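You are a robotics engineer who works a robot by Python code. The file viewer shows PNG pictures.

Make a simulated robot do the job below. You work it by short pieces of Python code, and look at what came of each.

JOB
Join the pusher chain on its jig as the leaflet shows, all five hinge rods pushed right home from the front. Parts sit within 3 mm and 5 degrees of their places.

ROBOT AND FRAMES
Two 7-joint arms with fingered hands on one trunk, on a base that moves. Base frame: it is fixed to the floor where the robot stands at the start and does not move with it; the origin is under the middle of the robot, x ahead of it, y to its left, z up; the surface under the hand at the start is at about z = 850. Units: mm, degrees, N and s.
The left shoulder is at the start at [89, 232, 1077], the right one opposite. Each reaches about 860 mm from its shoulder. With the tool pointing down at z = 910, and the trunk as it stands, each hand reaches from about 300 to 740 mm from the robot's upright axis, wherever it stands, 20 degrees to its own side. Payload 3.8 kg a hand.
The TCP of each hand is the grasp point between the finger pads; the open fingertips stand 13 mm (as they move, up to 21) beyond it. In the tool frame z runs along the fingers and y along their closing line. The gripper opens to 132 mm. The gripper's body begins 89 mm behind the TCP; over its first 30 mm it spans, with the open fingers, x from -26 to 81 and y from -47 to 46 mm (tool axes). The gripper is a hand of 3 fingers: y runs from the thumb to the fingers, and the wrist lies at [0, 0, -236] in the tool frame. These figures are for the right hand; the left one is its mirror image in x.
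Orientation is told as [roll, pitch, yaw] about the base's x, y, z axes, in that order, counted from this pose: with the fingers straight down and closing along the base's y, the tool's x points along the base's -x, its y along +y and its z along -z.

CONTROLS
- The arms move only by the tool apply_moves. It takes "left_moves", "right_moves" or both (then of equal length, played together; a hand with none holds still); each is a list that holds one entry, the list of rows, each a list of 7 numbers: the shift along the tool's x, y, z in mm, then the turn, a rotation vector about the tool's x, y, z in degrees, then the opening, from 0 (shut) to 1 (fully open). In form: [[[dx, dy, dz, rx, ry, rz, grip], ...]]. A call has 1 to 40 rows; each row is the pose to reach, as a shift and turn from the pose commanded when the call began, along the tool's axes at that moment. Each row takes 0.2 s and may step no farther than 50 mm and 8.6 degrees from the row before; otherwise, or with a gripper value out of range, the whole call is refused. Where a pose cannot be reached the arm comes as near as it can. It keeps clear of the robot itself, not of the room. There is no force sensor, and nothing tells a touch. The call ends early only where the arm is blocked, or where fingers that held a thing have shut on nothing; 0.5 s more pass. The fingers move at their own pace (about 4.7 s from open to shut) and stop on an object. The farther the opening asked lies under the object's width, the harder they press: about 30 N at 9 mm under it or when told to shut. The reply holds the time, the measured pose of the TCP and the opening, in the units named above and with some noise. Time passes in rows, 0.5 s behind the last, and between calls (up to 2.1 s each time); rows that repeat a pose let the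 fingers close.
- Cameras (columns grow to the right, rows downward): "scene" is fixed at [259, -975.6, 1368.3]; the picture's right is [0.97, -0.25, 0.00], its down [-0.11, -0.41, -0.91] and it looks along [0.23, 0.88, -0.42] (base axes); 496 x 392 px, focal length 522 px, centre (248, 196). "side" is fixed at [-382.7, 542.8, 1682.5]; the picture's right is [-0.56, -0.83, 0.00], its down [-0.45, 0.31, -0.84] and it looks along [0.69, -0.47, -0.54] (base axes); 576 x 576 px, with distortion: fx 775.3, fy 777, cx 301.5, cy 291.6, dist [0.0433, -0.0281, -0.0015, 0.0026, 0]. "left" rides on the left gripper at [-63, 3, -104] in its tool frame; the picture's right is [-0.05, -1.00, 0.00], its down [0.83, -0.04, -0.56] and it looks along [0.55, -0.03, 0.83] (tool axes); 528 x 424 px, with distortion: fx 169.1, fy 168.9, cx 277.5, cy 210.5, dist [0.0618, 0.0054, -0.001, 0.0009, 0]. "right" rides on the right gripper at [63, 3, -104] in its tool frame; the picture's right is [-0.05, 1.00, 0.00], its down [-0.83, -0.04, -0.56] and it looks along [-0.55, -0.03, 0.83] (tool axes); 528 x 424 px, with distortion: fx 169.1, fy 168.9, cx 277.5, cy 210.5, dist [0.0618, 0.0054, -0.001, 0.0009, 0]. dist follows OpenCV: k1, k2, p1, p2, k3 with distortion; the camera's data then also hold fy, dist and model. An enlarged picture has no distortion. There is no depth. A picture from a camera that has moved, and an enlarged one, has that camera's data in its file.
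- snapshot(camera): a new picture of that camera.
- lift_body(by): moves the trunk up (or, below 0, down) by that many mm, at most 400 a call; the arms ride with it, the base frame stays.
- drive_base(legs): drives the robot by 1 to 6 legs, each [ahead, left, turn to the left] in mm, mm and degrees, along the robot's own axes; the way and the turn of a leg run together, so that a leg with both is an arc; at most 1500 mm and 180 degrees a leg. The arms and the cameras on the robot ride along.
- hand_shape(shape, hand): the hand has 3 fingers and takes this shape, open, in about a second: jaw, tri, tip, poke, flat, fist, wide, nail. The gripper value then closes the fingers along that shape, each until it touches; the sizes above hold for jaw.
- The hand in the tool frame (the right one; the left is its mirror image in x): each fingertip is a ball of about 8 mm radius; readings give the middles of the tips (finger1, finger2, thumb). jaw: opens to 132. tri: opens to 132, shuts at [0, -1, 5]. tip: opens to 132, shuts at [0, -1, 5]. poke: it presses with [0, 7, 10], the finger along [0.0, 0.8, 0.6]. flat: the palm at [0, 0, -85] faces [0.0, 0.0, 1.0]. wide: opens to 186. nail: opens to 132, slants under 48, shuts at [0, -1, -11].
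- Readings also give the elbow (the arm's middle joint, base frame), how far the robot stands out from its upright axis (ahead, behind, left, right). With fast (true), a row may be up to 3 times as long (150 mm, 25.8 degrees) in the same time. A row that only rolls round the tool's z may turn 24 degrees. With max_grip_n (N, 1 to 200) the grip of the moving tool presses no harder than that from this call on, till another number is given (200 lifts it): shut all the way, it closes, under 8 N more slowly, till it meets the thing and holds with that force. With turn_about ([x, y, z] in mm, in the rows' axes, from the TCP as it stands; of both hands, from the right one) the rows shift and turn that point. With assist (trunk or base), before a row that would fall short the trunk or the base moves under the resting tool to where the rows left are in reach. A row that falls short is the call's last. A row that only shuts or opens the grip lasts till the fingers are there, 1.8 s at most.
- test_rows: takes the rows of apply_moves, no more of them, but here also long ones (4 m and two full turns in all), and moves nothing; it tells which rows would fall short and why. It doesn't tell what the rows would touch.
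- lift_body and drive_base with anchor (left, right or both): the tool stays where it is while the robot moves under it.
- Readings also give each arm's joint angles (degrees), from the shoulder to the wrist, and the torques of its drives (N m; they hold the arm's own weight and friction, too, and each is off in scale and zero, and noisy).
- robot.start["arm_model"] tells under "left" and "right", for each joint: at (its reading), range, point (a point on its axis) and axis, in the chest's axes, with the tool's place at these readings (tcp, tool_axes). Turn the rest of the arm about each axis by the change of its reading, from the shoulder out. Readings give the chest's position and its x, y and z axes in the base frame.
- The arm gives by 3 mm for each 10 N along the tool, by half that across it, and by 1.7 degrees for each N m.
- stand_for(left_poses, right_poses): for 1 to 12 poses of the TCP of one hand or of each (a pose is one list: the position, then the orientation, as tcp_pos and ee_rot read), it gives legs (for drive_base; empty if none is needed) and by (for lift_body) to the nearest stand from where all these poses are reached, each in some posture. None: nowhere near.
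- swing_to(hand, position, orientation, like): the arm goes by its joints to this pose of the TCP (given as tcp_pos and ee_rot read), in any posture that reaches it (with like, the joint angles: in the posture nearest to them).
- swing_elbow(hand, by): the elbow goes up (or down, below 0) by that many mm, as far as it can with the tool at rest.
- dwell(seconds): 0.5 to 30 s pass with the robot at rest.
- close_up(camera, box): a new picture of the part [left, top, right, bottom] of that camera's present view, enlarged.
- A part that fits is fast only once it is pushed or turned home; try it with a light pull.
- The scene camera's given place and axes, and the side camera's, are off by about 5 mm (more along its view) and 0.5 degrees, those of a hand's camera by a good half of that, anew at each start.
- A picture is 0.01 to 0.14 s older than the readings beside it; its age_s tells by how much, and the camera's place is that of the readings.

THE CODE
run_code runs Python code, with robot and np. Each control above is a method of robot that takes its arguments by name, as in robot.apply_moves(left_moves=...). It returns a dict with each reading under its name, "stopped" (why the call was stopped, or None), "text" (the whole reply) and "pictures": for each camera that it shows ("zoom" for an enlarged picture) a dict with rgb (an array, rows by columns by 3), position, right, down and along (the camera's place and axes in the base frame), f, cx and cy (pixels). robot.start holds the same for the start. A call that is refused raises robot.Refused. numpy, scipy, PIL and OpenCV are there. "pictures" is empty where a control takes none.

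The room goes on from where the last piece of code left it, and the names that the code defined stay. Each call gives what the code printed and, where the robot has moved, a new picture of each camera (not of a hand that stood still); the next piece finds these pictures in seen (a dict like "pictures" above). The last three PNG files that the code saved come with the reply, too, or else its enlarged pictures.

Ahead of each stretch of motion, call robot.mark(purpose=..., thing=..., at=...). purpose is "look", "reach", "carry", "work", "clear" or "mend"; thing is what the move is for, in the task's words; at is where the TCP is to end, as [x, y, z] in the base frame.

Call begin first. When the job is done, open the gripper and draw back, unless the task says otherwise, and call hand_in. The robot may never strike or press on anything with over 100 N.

Request:
begin()

```text
The code runs in /workdir/runs/start0.
time: 0.0
left_tcp_pos: [381.0, 220.1, 1119.0]
left_ee_rot: [0.0, 0.0, 0.0]
left_opening: 132.1
left_shape: jaw
left_fingertips: [[-12.3, 74.8, 4.8], [11.9, 74.1, 4.4], [-0.4, -75.0, 3.8]]
left_joint angles: [137.3, 81.4, -60.5, 110.4, -52.6, 115.2, -18.6]
left_joint torques: [9.35, -1.03, 4.85, -3.25, -0.08, -0.06, -0.14]
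left_elbow: [273.7, 458.7, 1213.8]
right_tcp_pos: [494.9, -115.1, 1080.6]
right_ee_rot: [-0.1, 0.0, -0.1]
right_opening: 131.9
right_shape: jaw
right_fingertips: [[12.3, 73.5, 4.2], [-12.6, 74.1, 4.7], [0.8, -75.1, 4.1]]
right_joint angles: [129.0, 55.6, -58.0, 88.6, 108.3, -115.2, -21.2]
right_joint torques: [16.07, 1.66, 5.78, -1.79, 0.03, 0.03, -0.18]
right_elbow: [371.3, -351.6, 1180.5]
trunk travel left (down, up): [-364.0, 118.0]
robot x, y, heading: [1.8, 2.4, -0.2]
stands out: [541.0, 280.0, 531.0, 426.0]
chest position: [43.7, 0.5, 1063.1]
chest axes: [[0.8842, 0.0, -0.467], [0.0, 1.0, 0.0], [0.467, 0.0, 0.8842]]
at 0 s; pictures: scene, right, left, side
```

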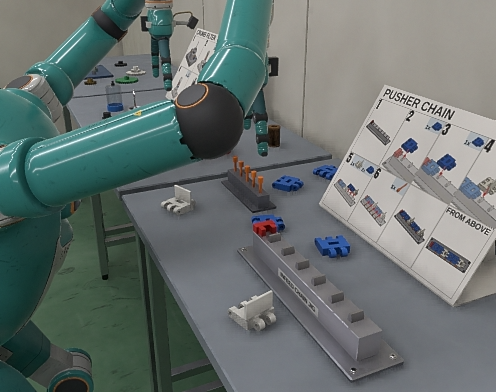

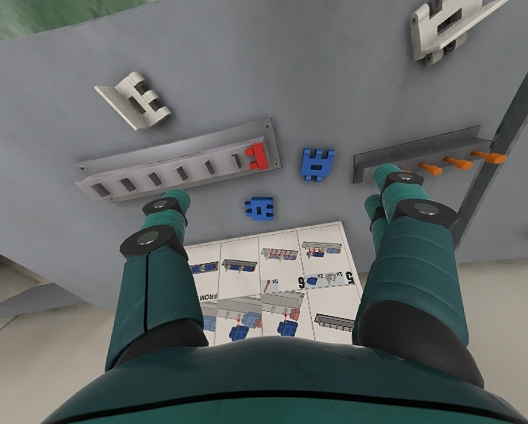

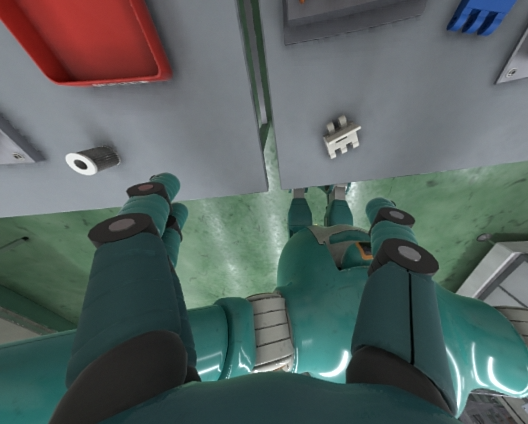

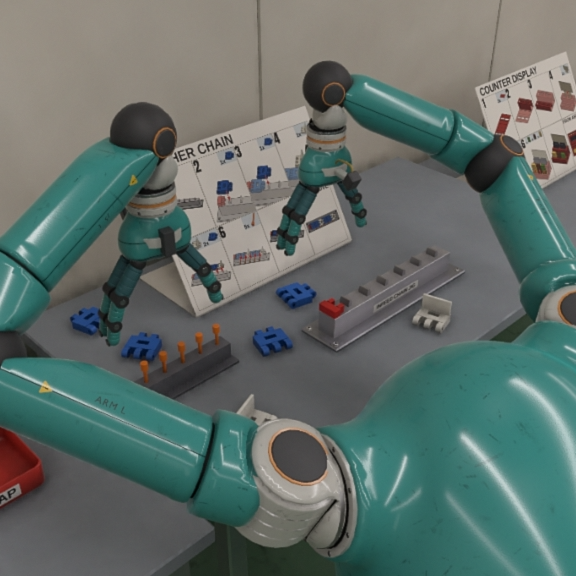

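```python
from PIL import Image
import cv2, json
print(robot.start.keys())
print(robot.start['arm_model'])
def save(p,name,scale=1):
    im=Image.fromarray(np.asarray(p['rgb']).astype(np.uint8))
    if scale!=1: im=im.resize((int(im.width*scale),int(im.height*scale)),Image.LANCZOS)
    im.save(name)
def zoom(cam,box,name=None,scale=1):
    r=robot.close_up(camera=cam,box=box)
    p=r['pictures']['zoom']
    if name: save(p,name,scale)
    return p
p=zoom('scene',[316,80,496,310],'a.png',2)
print({k:(v if k!='rgb' else v.shape) for k,v in p.items()})
p=zoom('scene',[360,90,440,180],'b.png',2)
p=zoom('scene',[416,110,496,210],'c.png',2)
```

```text
dict_keys(['stopped', 'text', 'time', 'left_tcp_pos', 'left_ee_rot', 'left_opening', 'left_shape', 'left_fingertips', 'left_joint angles', 'left_joint torques', 'left_elbow', 'right_tcp_pos', 'right_ee_rot', 'right_opening', 'right_shape', 'right_fingertips', 'right_joint angles', 'right_joint torques', 'right_elbow', 'trunk travel left (down, up)', 'robot x, y, heading', 'stands out', 'chest position', 'chest axes', 'pictures', 'arm_model'])
{'left': {'at': [137.29, 81.43, -60.52, 110.38, -52.59, 115.16, -18.58], 'range': [[-66.0, 170.0], [-23.0, 147.0], [-147.0, 147.0], [2.0, 144.0], [-164.0, 164.0], [-115.0, 115.0], [-172.0, 172.0]], 'point': [[20.0, 173.9, 0.0], [33.8, 232.5, 33.8], [62.4, 306.5, 89.1], [133.9, 460.8, 240.4], [149.3, 393.8, 312.7], [160.8, 220.3, 416.1], [186.5, 220.3, 367.5]], 'axis': [[0.0, -0.9553, -0.2955], [-0.7348, -0.2005, 0.648], [-0.2948, -0.766, -0.5712], [0.9403, -0.126, -0.3163], [-0.0569, 0.8577, -0.511], [0.8378, 0.3194, 0.4427], [-0.4672, 0.0001, 0.8841]], 'slides': [False, False, False, False, False, False, False], 'tcp': [271.2, 220.3, 207.1], 'tool_axes': [[-0.8841, -0.0008, -0.4672], [-0.0007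, 1.0, -0.0004], [0.4672, -0.0001, -0.8841]]}, 'right': {'at': [128.96, 55.58, -58.0, 88.59, 108.29, -115.17, -21.17], 'range': [[-66.0, 170.0], [-23.0, 147.0], [-147.0, 147.0], [2.0, 144.0], [-164.0, 164.0], [-115.0, 115.0], [-172.0, 172.0]], 'point': [[20.0, -173.9, 0.0], [35.9, -233.1, 31.7], [94.8, -276.4, 95.0], [234.6, -352.1, 257.9], [261.3, -285.7, 327.3], [279.8, -115.0, 434.4], [305.4, -115.0, 385.8]], 'axis': [[0.0, -0.9553, 0.2955], [0.6288, -0.2298, -0.7429], [0.6095, -0.4477, 0.6543], [-0.7891, -0.263, 0.5551], [0.0913, 0.8434, 0.5295], [0.8243, -0.3623, 0.435], [0.4668, 0.0004, -0.8844]], 'slides': [False, False, False, False, False, False, False], 'tcp': [390.1, -114.9, 225.4], 'tool_axes': [[-0.8844, 0.0012, -0.4668], [0.0009, 1.0, 0.001], [0.4668, 0.0004, -0.8844]]}}
{'position': array([ 259. , -975.6, 1368.3]), 'right': array([ 0.9677, -0.2522,  0.    ]), 'down': array([-0.1061, -0.4073, -0.9071]), 'along': array([ 0.2288,  0.8778, -0.4209]), 'f': 890.4, 'cx': 73.3, 'cy': 197.7, 'age_s': 0.071, 'rgb': (392, 496, 3)}
at 0 s; pictures: a.png, b.png, c.png
```

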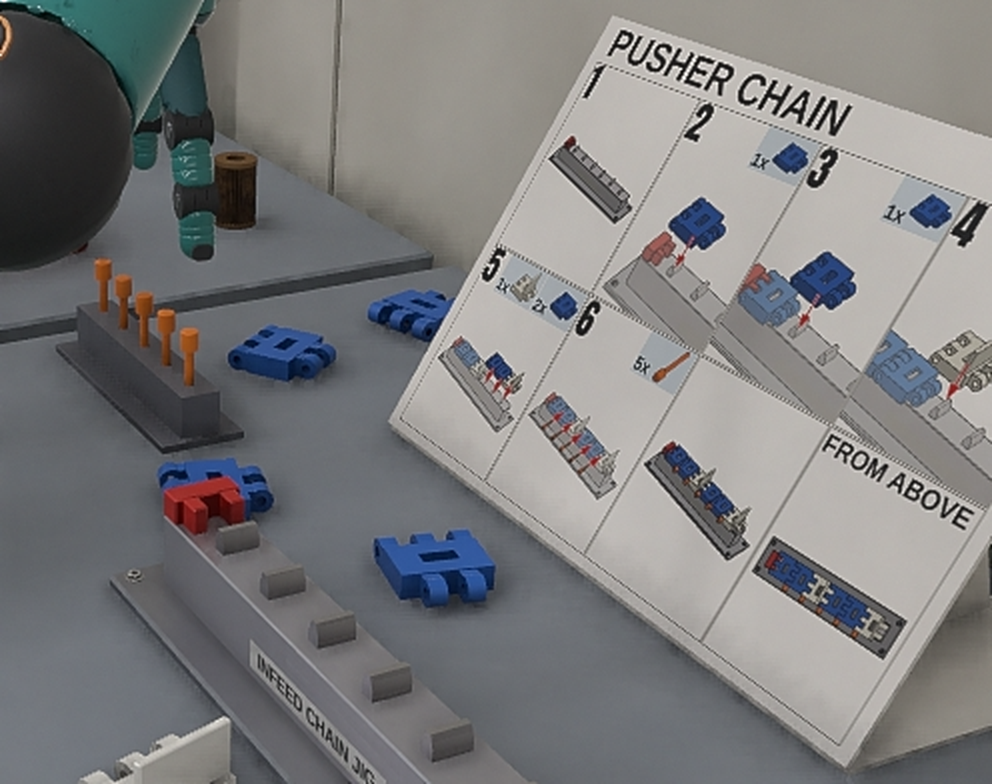

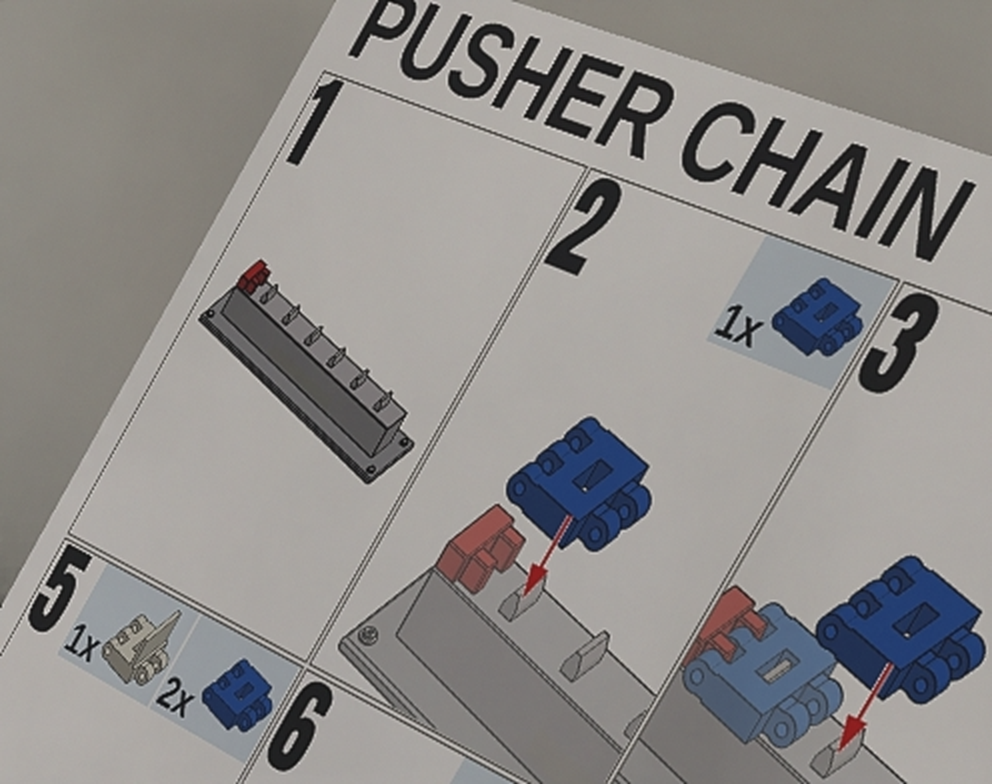

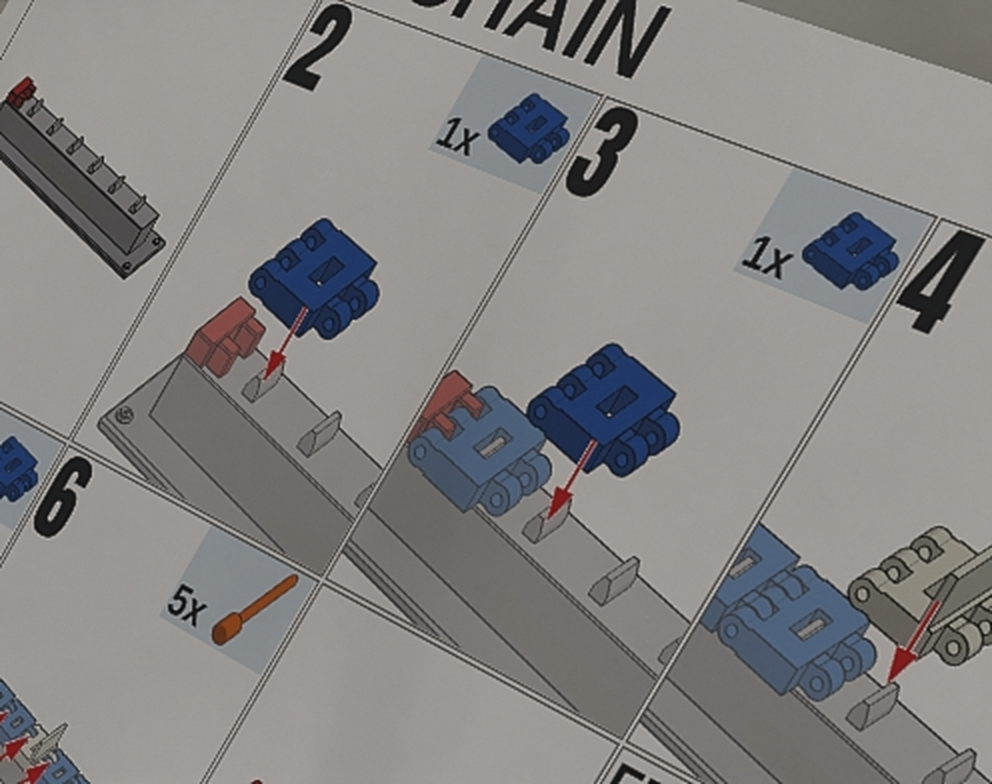

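```python
p=zoom('scene',[326,160,396,230],'a.png',2)
p=zoom('scene',[385,200,435,250],'b.png',2)
p=zoom('scene',[420,225,480,280],'c.png',2)
```

```text
at 0 s; pictures: a.png, b.png, c.png
```

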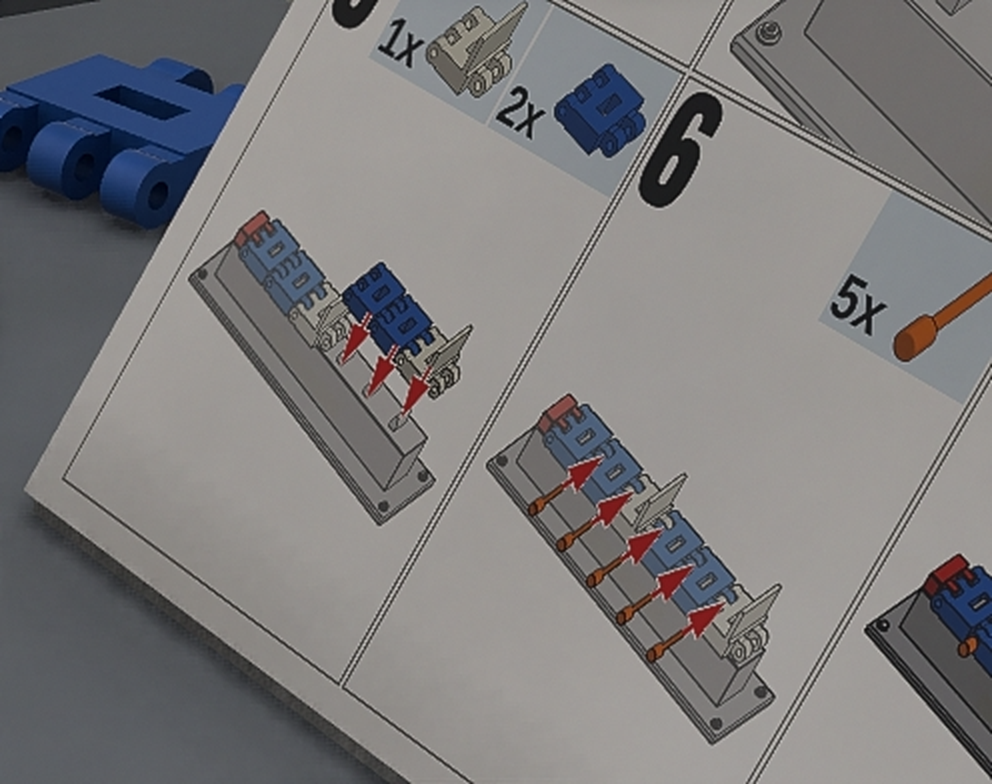

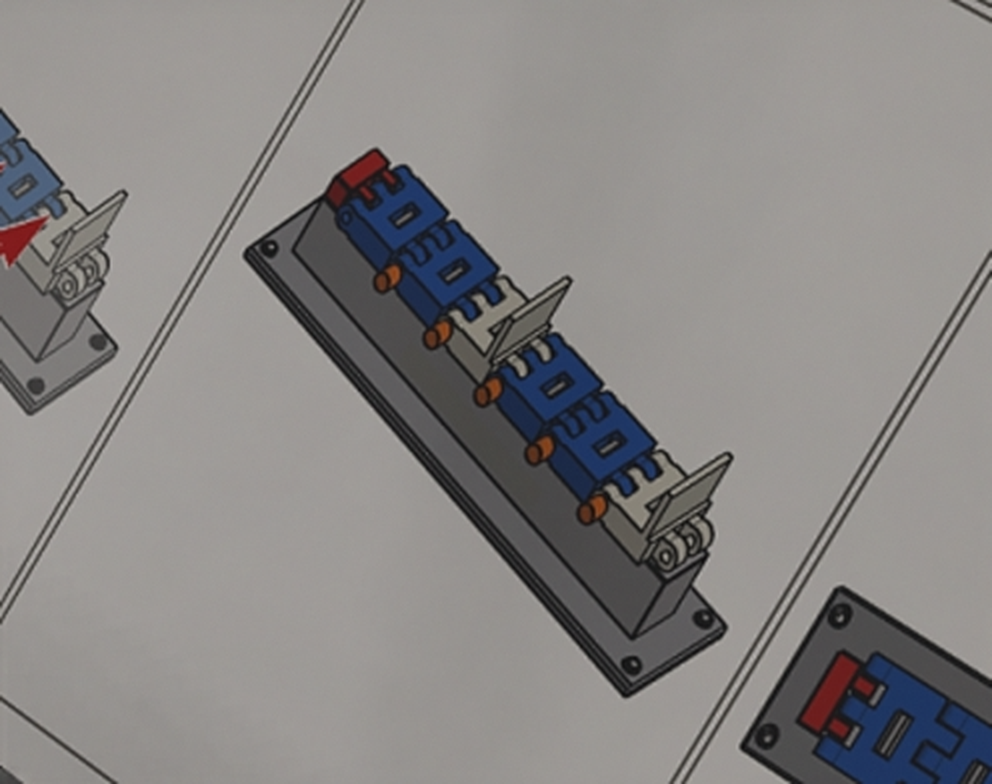

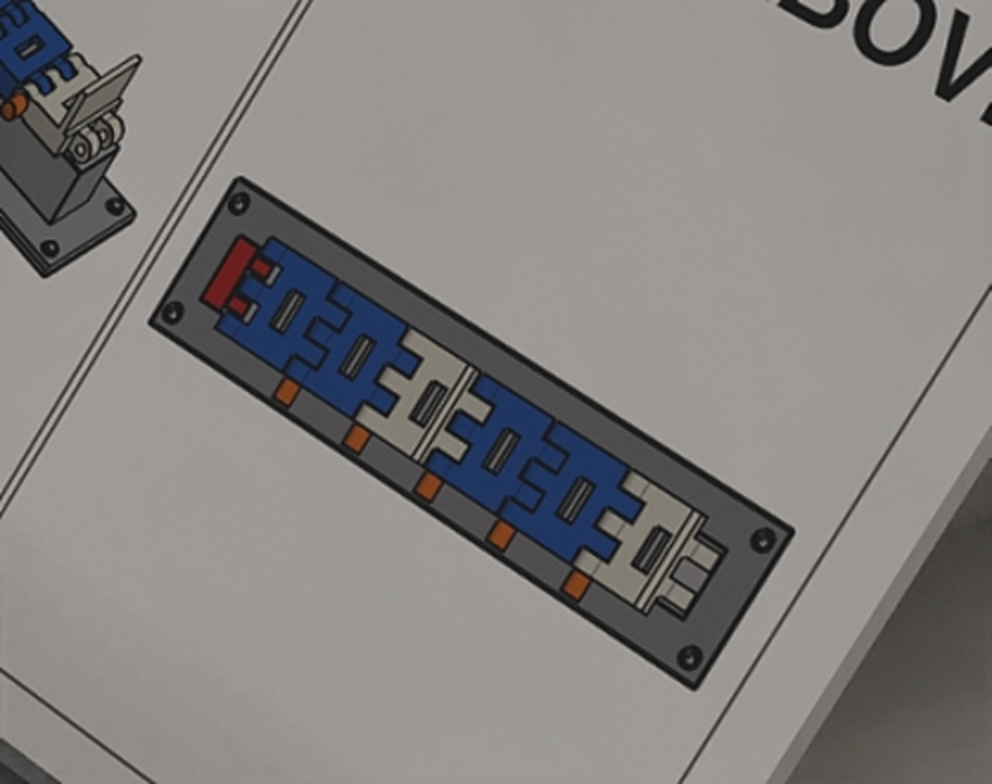

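```python
p=zoom('side',[190,215,290,300],'a.png',2)
p=zoom('side',[265,185,355,265],'b.png',2)
p=zoom('side',[220,120,320,230],'c.png',2)
```

```text
at 0 s; pictures: a.png, b.png, c.png
```

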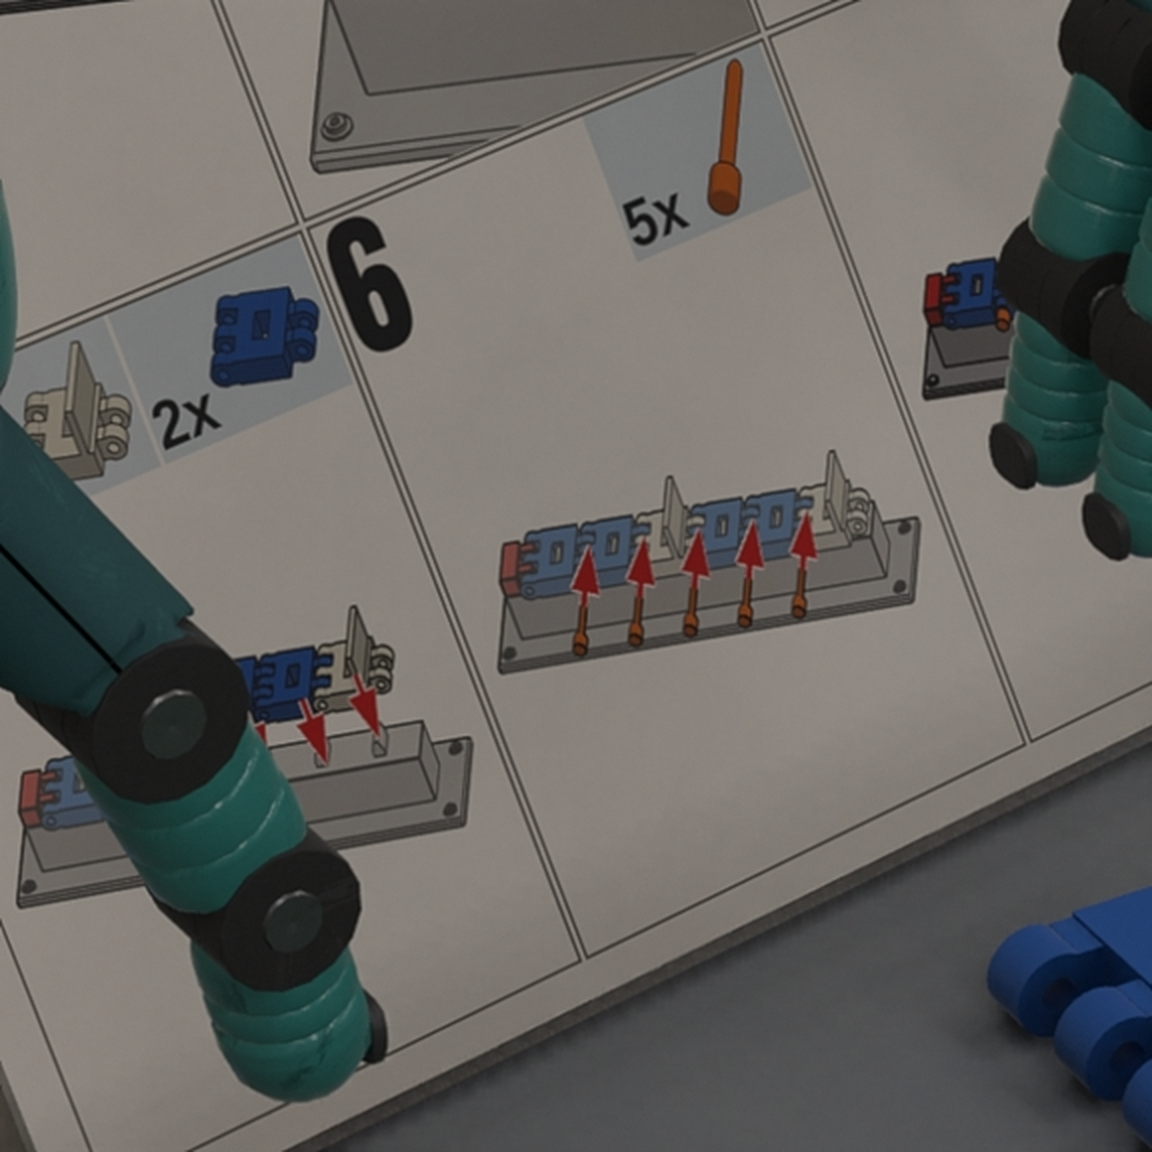

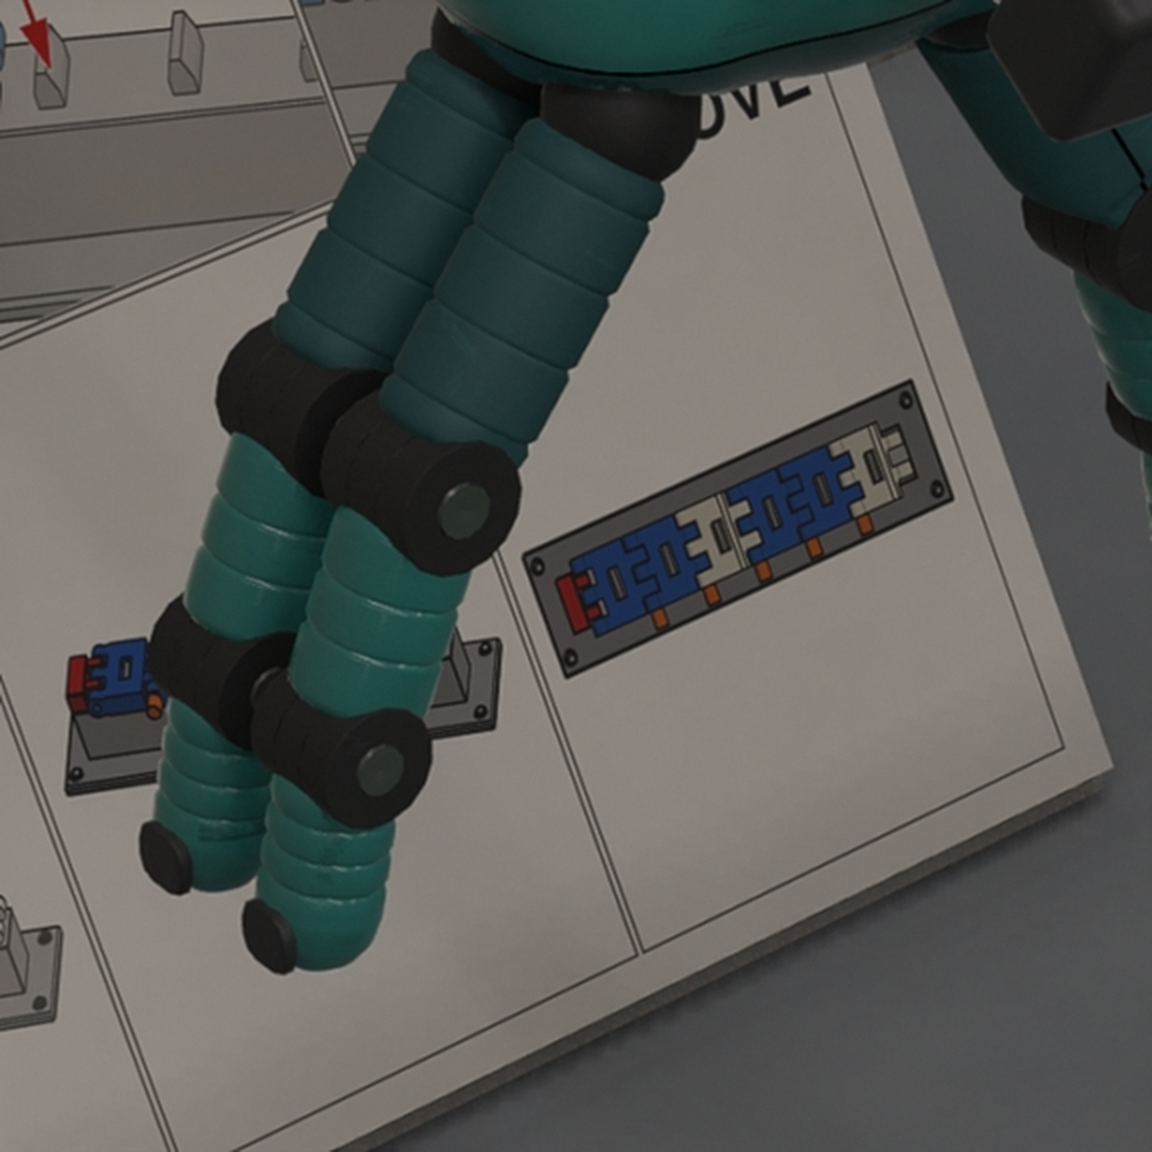

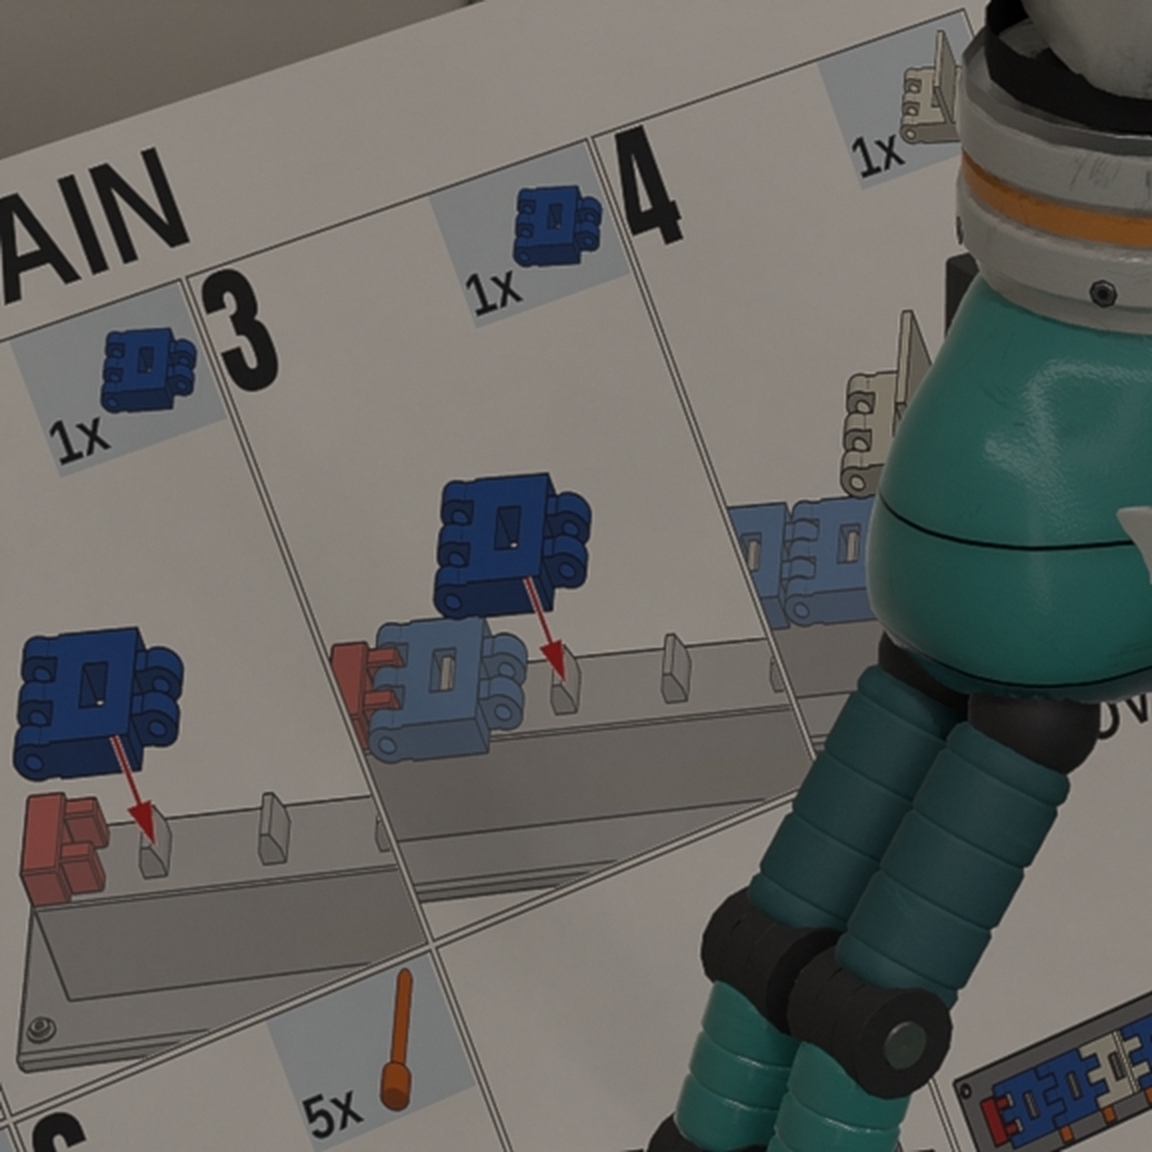

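```python
Z={}
Z['side_jig']=zoom('side',[300,215,470,385],'a.png',2)
Z['scene_jig']=zoom('scene',[220,210,410,390],'b.png',2)
Z['right_jig']=zoom('right',[65,60,345,240],'c.png',2)
for k,p in Z.items(): print(k,{k:(v if k!='rgb' else v.shape) for k,v in p.items()})
print({k:(v if k!='rgb' else v.shape) for k,v in robot.start['pictures']['right'].items()})
```

```text
side_jig {'position': array([-382.7,  542.8, 1682.5]), 'right': array([-0.565 , -0.8251,  0.    ]), 'down': array([-0.4487,  0.3073, -0.8392]), 'along': array([ 0.6924, -0.4741, -0.5439]), 'f': 2633.1, 'cx': 5.3, 'cy': 259.3, 'age_s': 0.105, 'rgb': (576, 576, 3)}
scene_jig {'position': array([ 259. , -975.6, 1368.3]), 'right': array([ 0.9677, -0.2522,  0.    ]), 'down': array([-0.1061, -0.4073, -0.9071]), 'along': array([ 0.2288,  0.8778, -0.4209]), 'f': 1137.8, 'cx': 102.1, 'cy': -30.5, 'age_s': 0.071, 'rgb': (392, 496, 3)}
right_jig {'position': array([ 431.4, -112. , 1183.8]), 'right': array([5.370e-02, 9.986e-01, 9.000e-04]), 'down': array([ 0.8307, -0.0452,  0.555 ]), 'along': array([ 0.5542, -0.0291, -0.8319]), 'f': 341.3, 'cx': 393.3, 'cy': 326.4, 'age_s': 0.04, 'rgb': (425, 528, 3)}
{'position': array([ 431.4, -112. , 1183.8]), 'right': array([5.370e-02, 9.986e-01, 9.000e-04]), 'down': array([ 0.8307, -0.0452,  0.555 ]), 'along': array([ 0.5542, -0.0291, -0.8319]), 'f': 169.1, 'cx': 277.5, 'cy': 210.5, 'fy': 168.9, 'dist': array([ 0.0618,  0.0054, -0.001 ,  0.0009,  0.    ]), 'model': 'radial', 'age_s': 0.04, 'rgb': (424, 528, 3)}
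at 0 s; pictures: a.png, b.png, c.png
```

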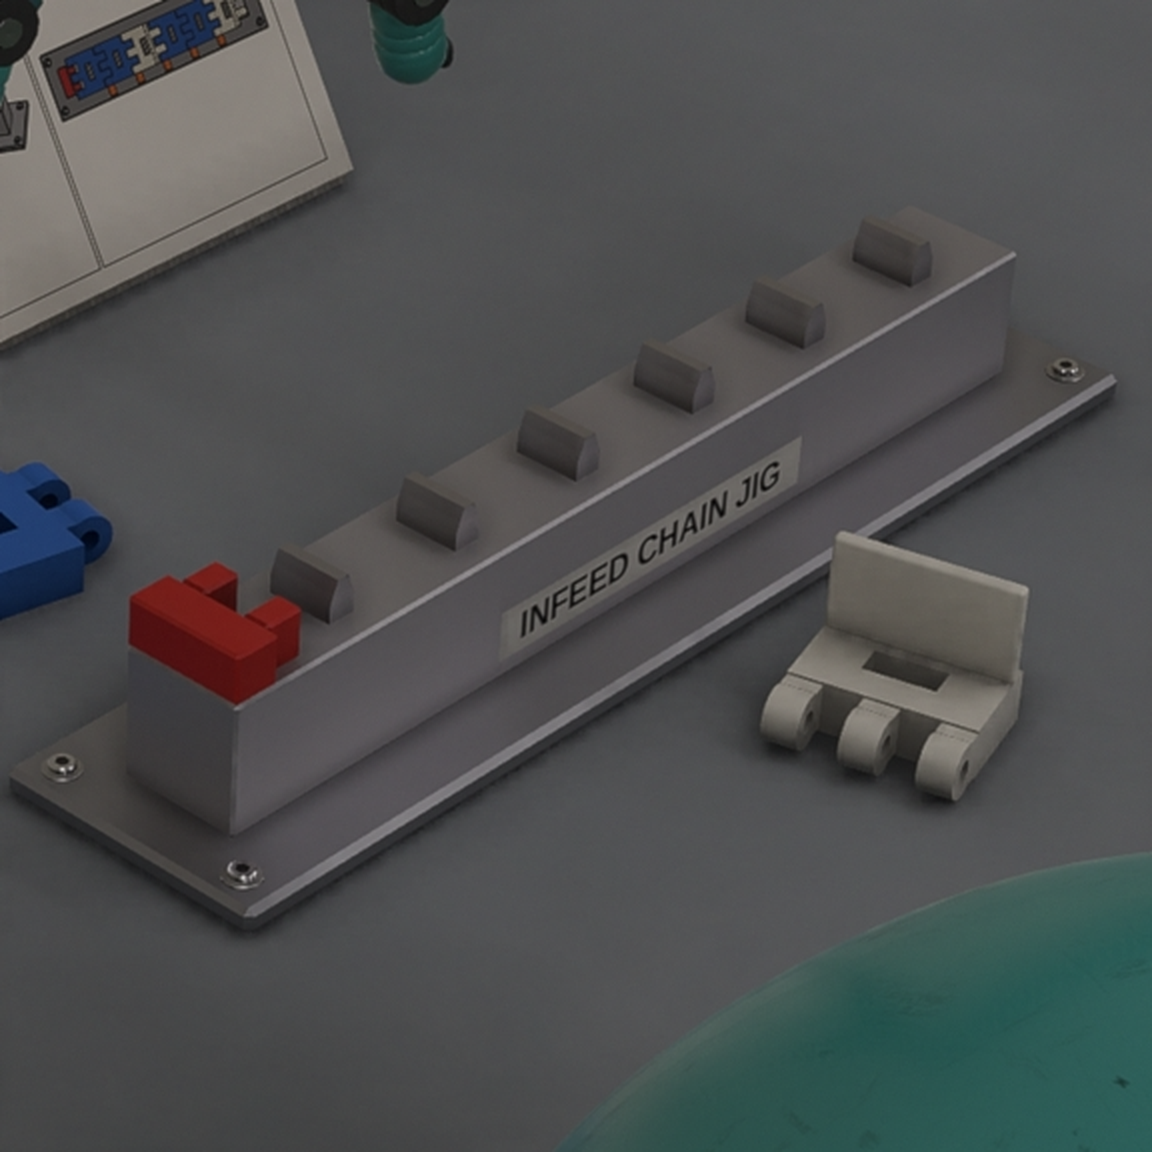

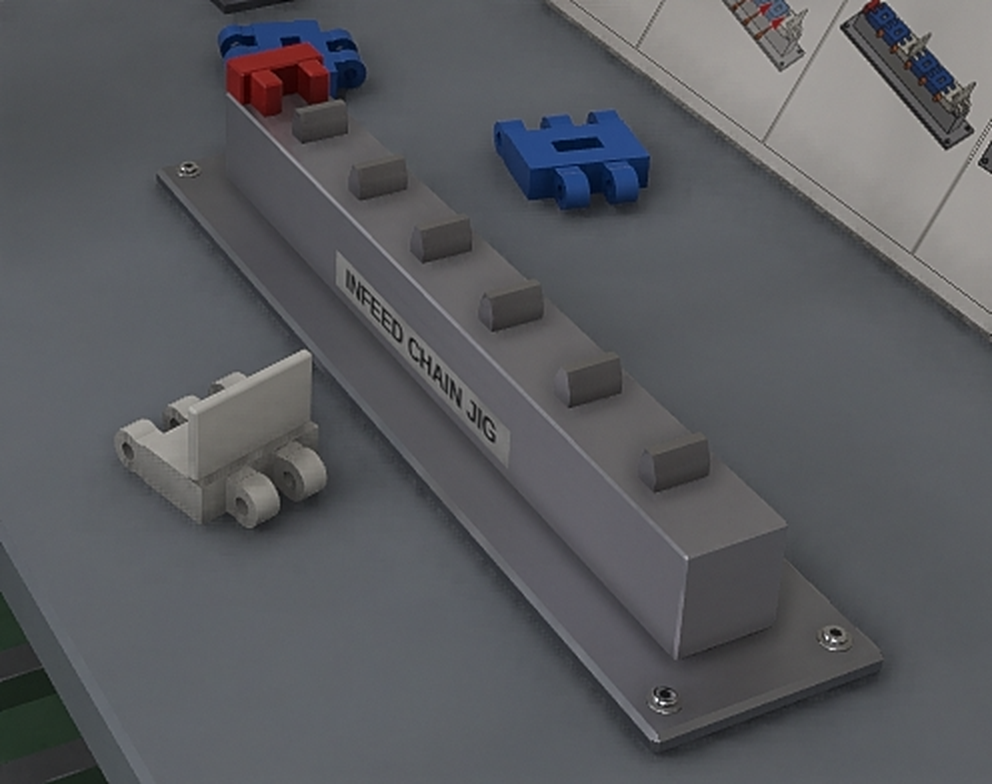

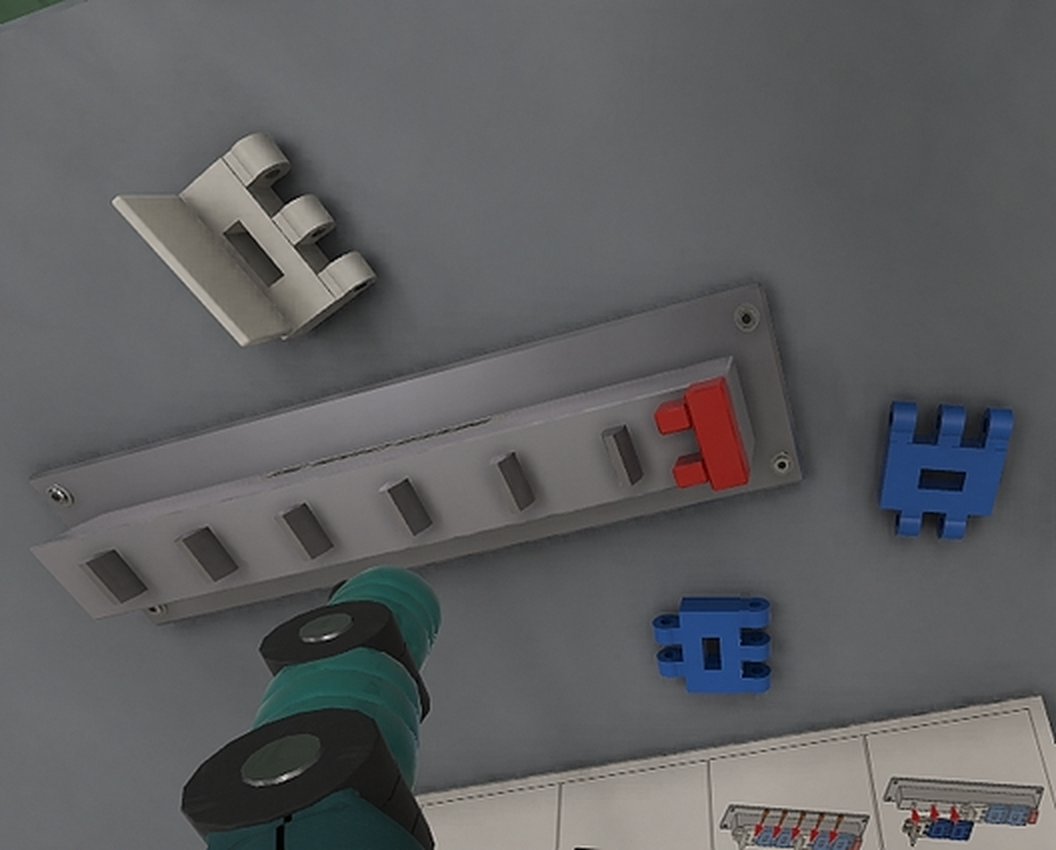

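```python
Z['side_rods']=zoom('side',[110,290,250,430],'a.png',2)
Z['scene_rods']=zoom('scene',[205,140,310,220],'b.png',2)
Z['right_rods']=zoom('right',[340,0,528,200],'c.png',2)
```

```text
at 0 s; pictures: a.png, b.png, c.png
```

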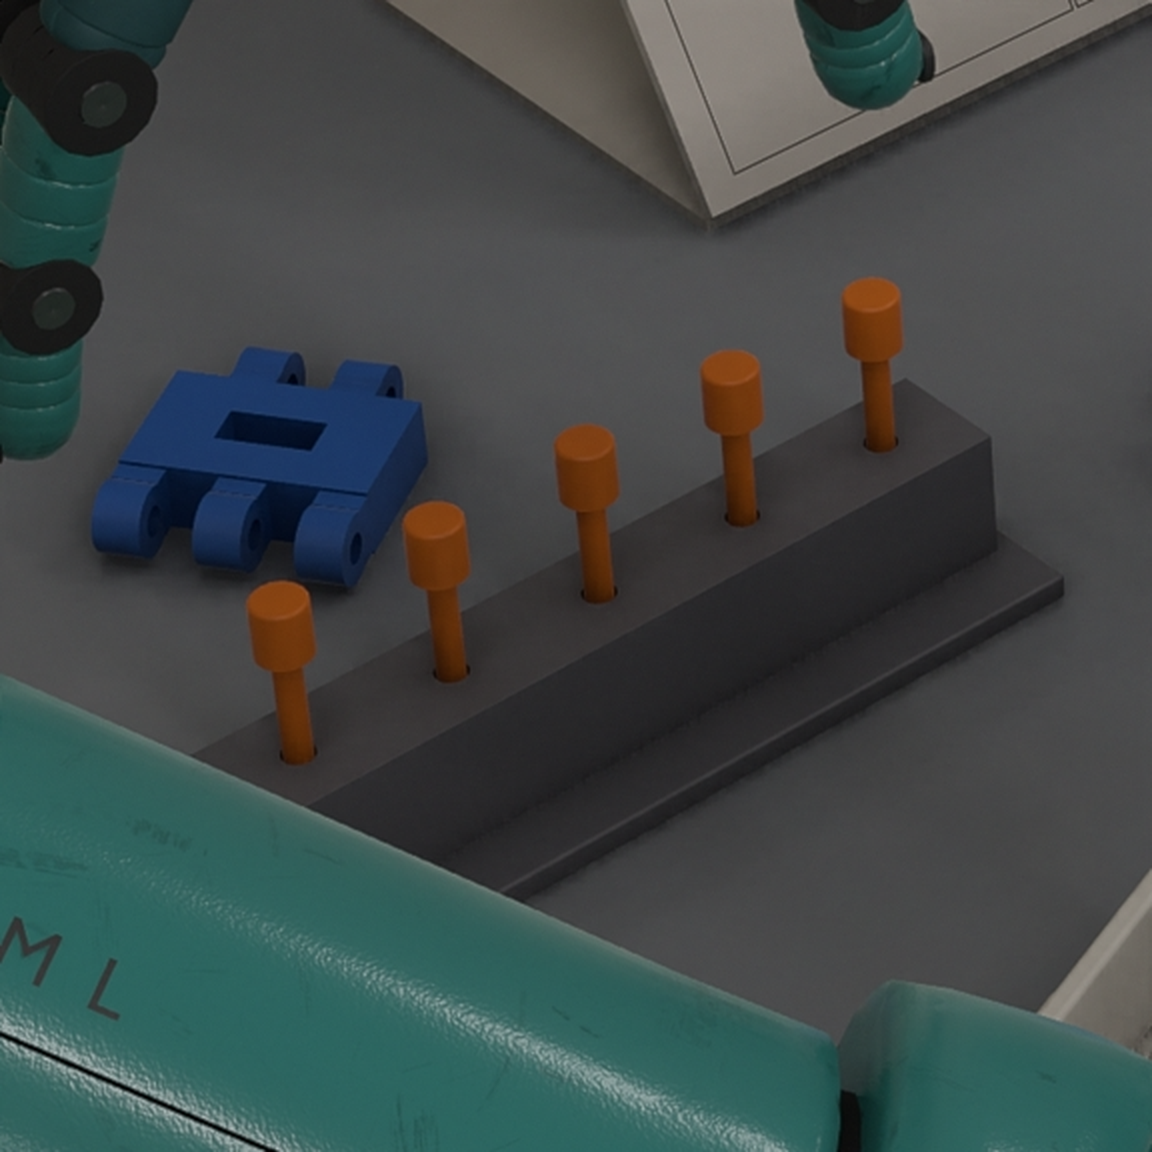

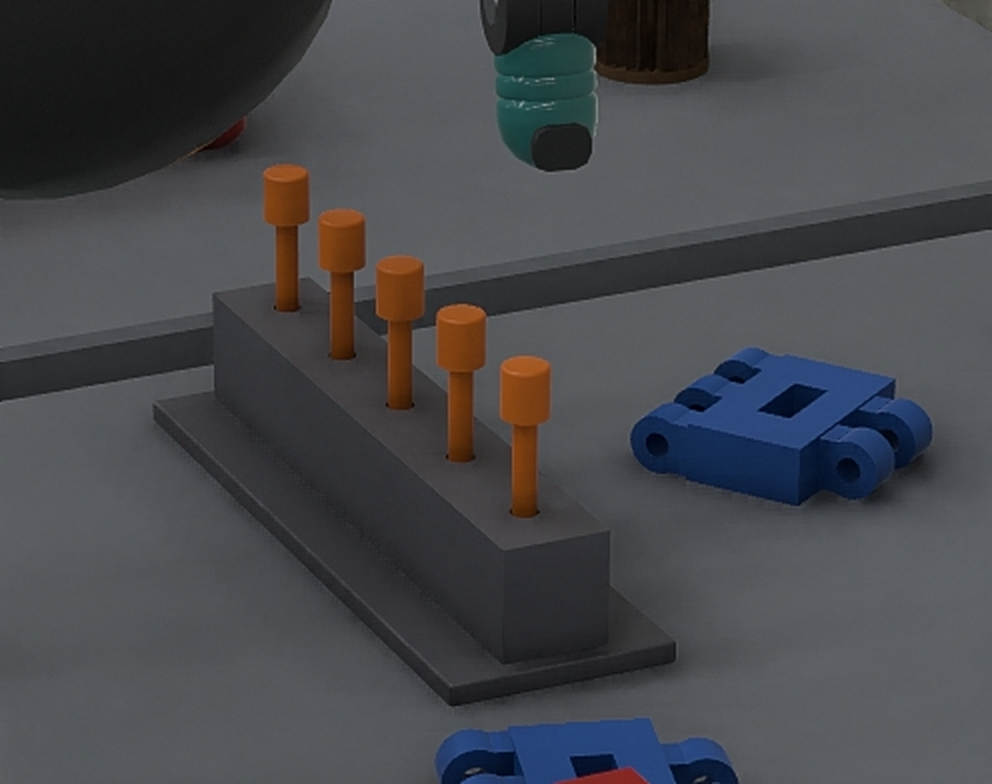

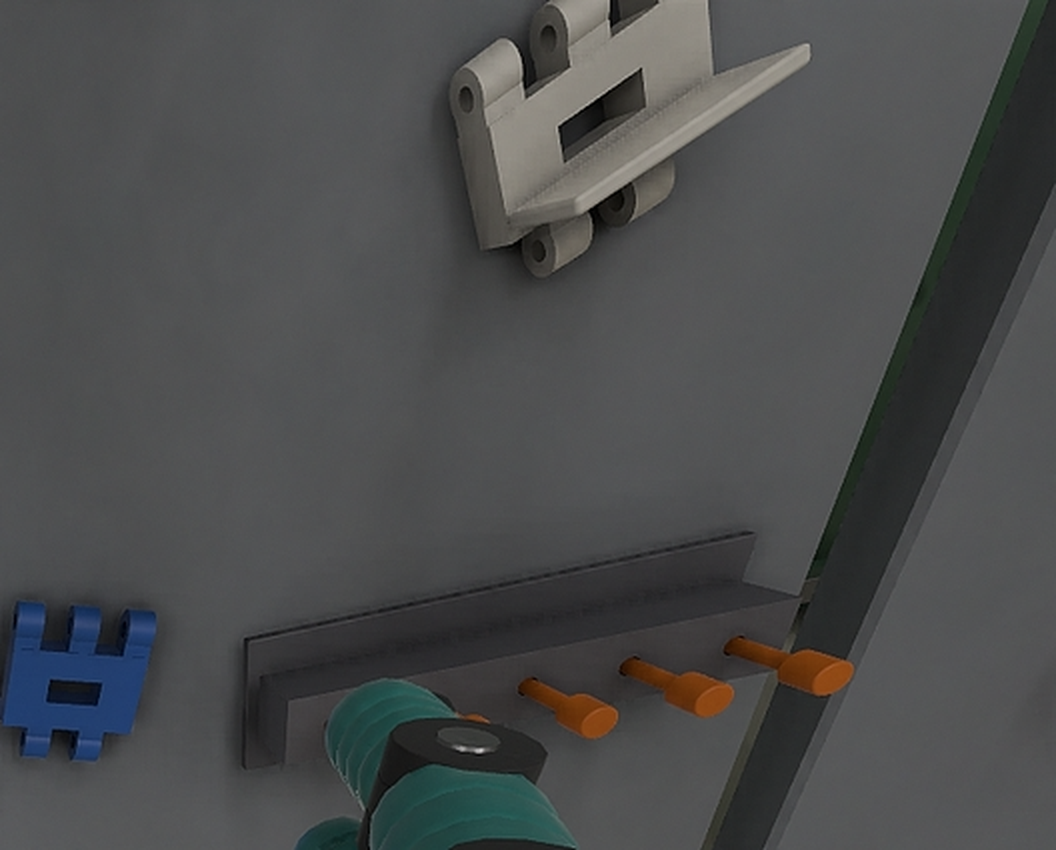

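```python
Z['side_l34']=zoom('side',[60,280,170,390],'a.png',2)
Z['side_l12']=zoom('side',[240,270,340,370],'b.png',2)
Z['left_w']=zoom('left',[270,0,528,200],'c.png',2)
```

```text
at 0 s; pictures: a.png, b.png, c.png
```

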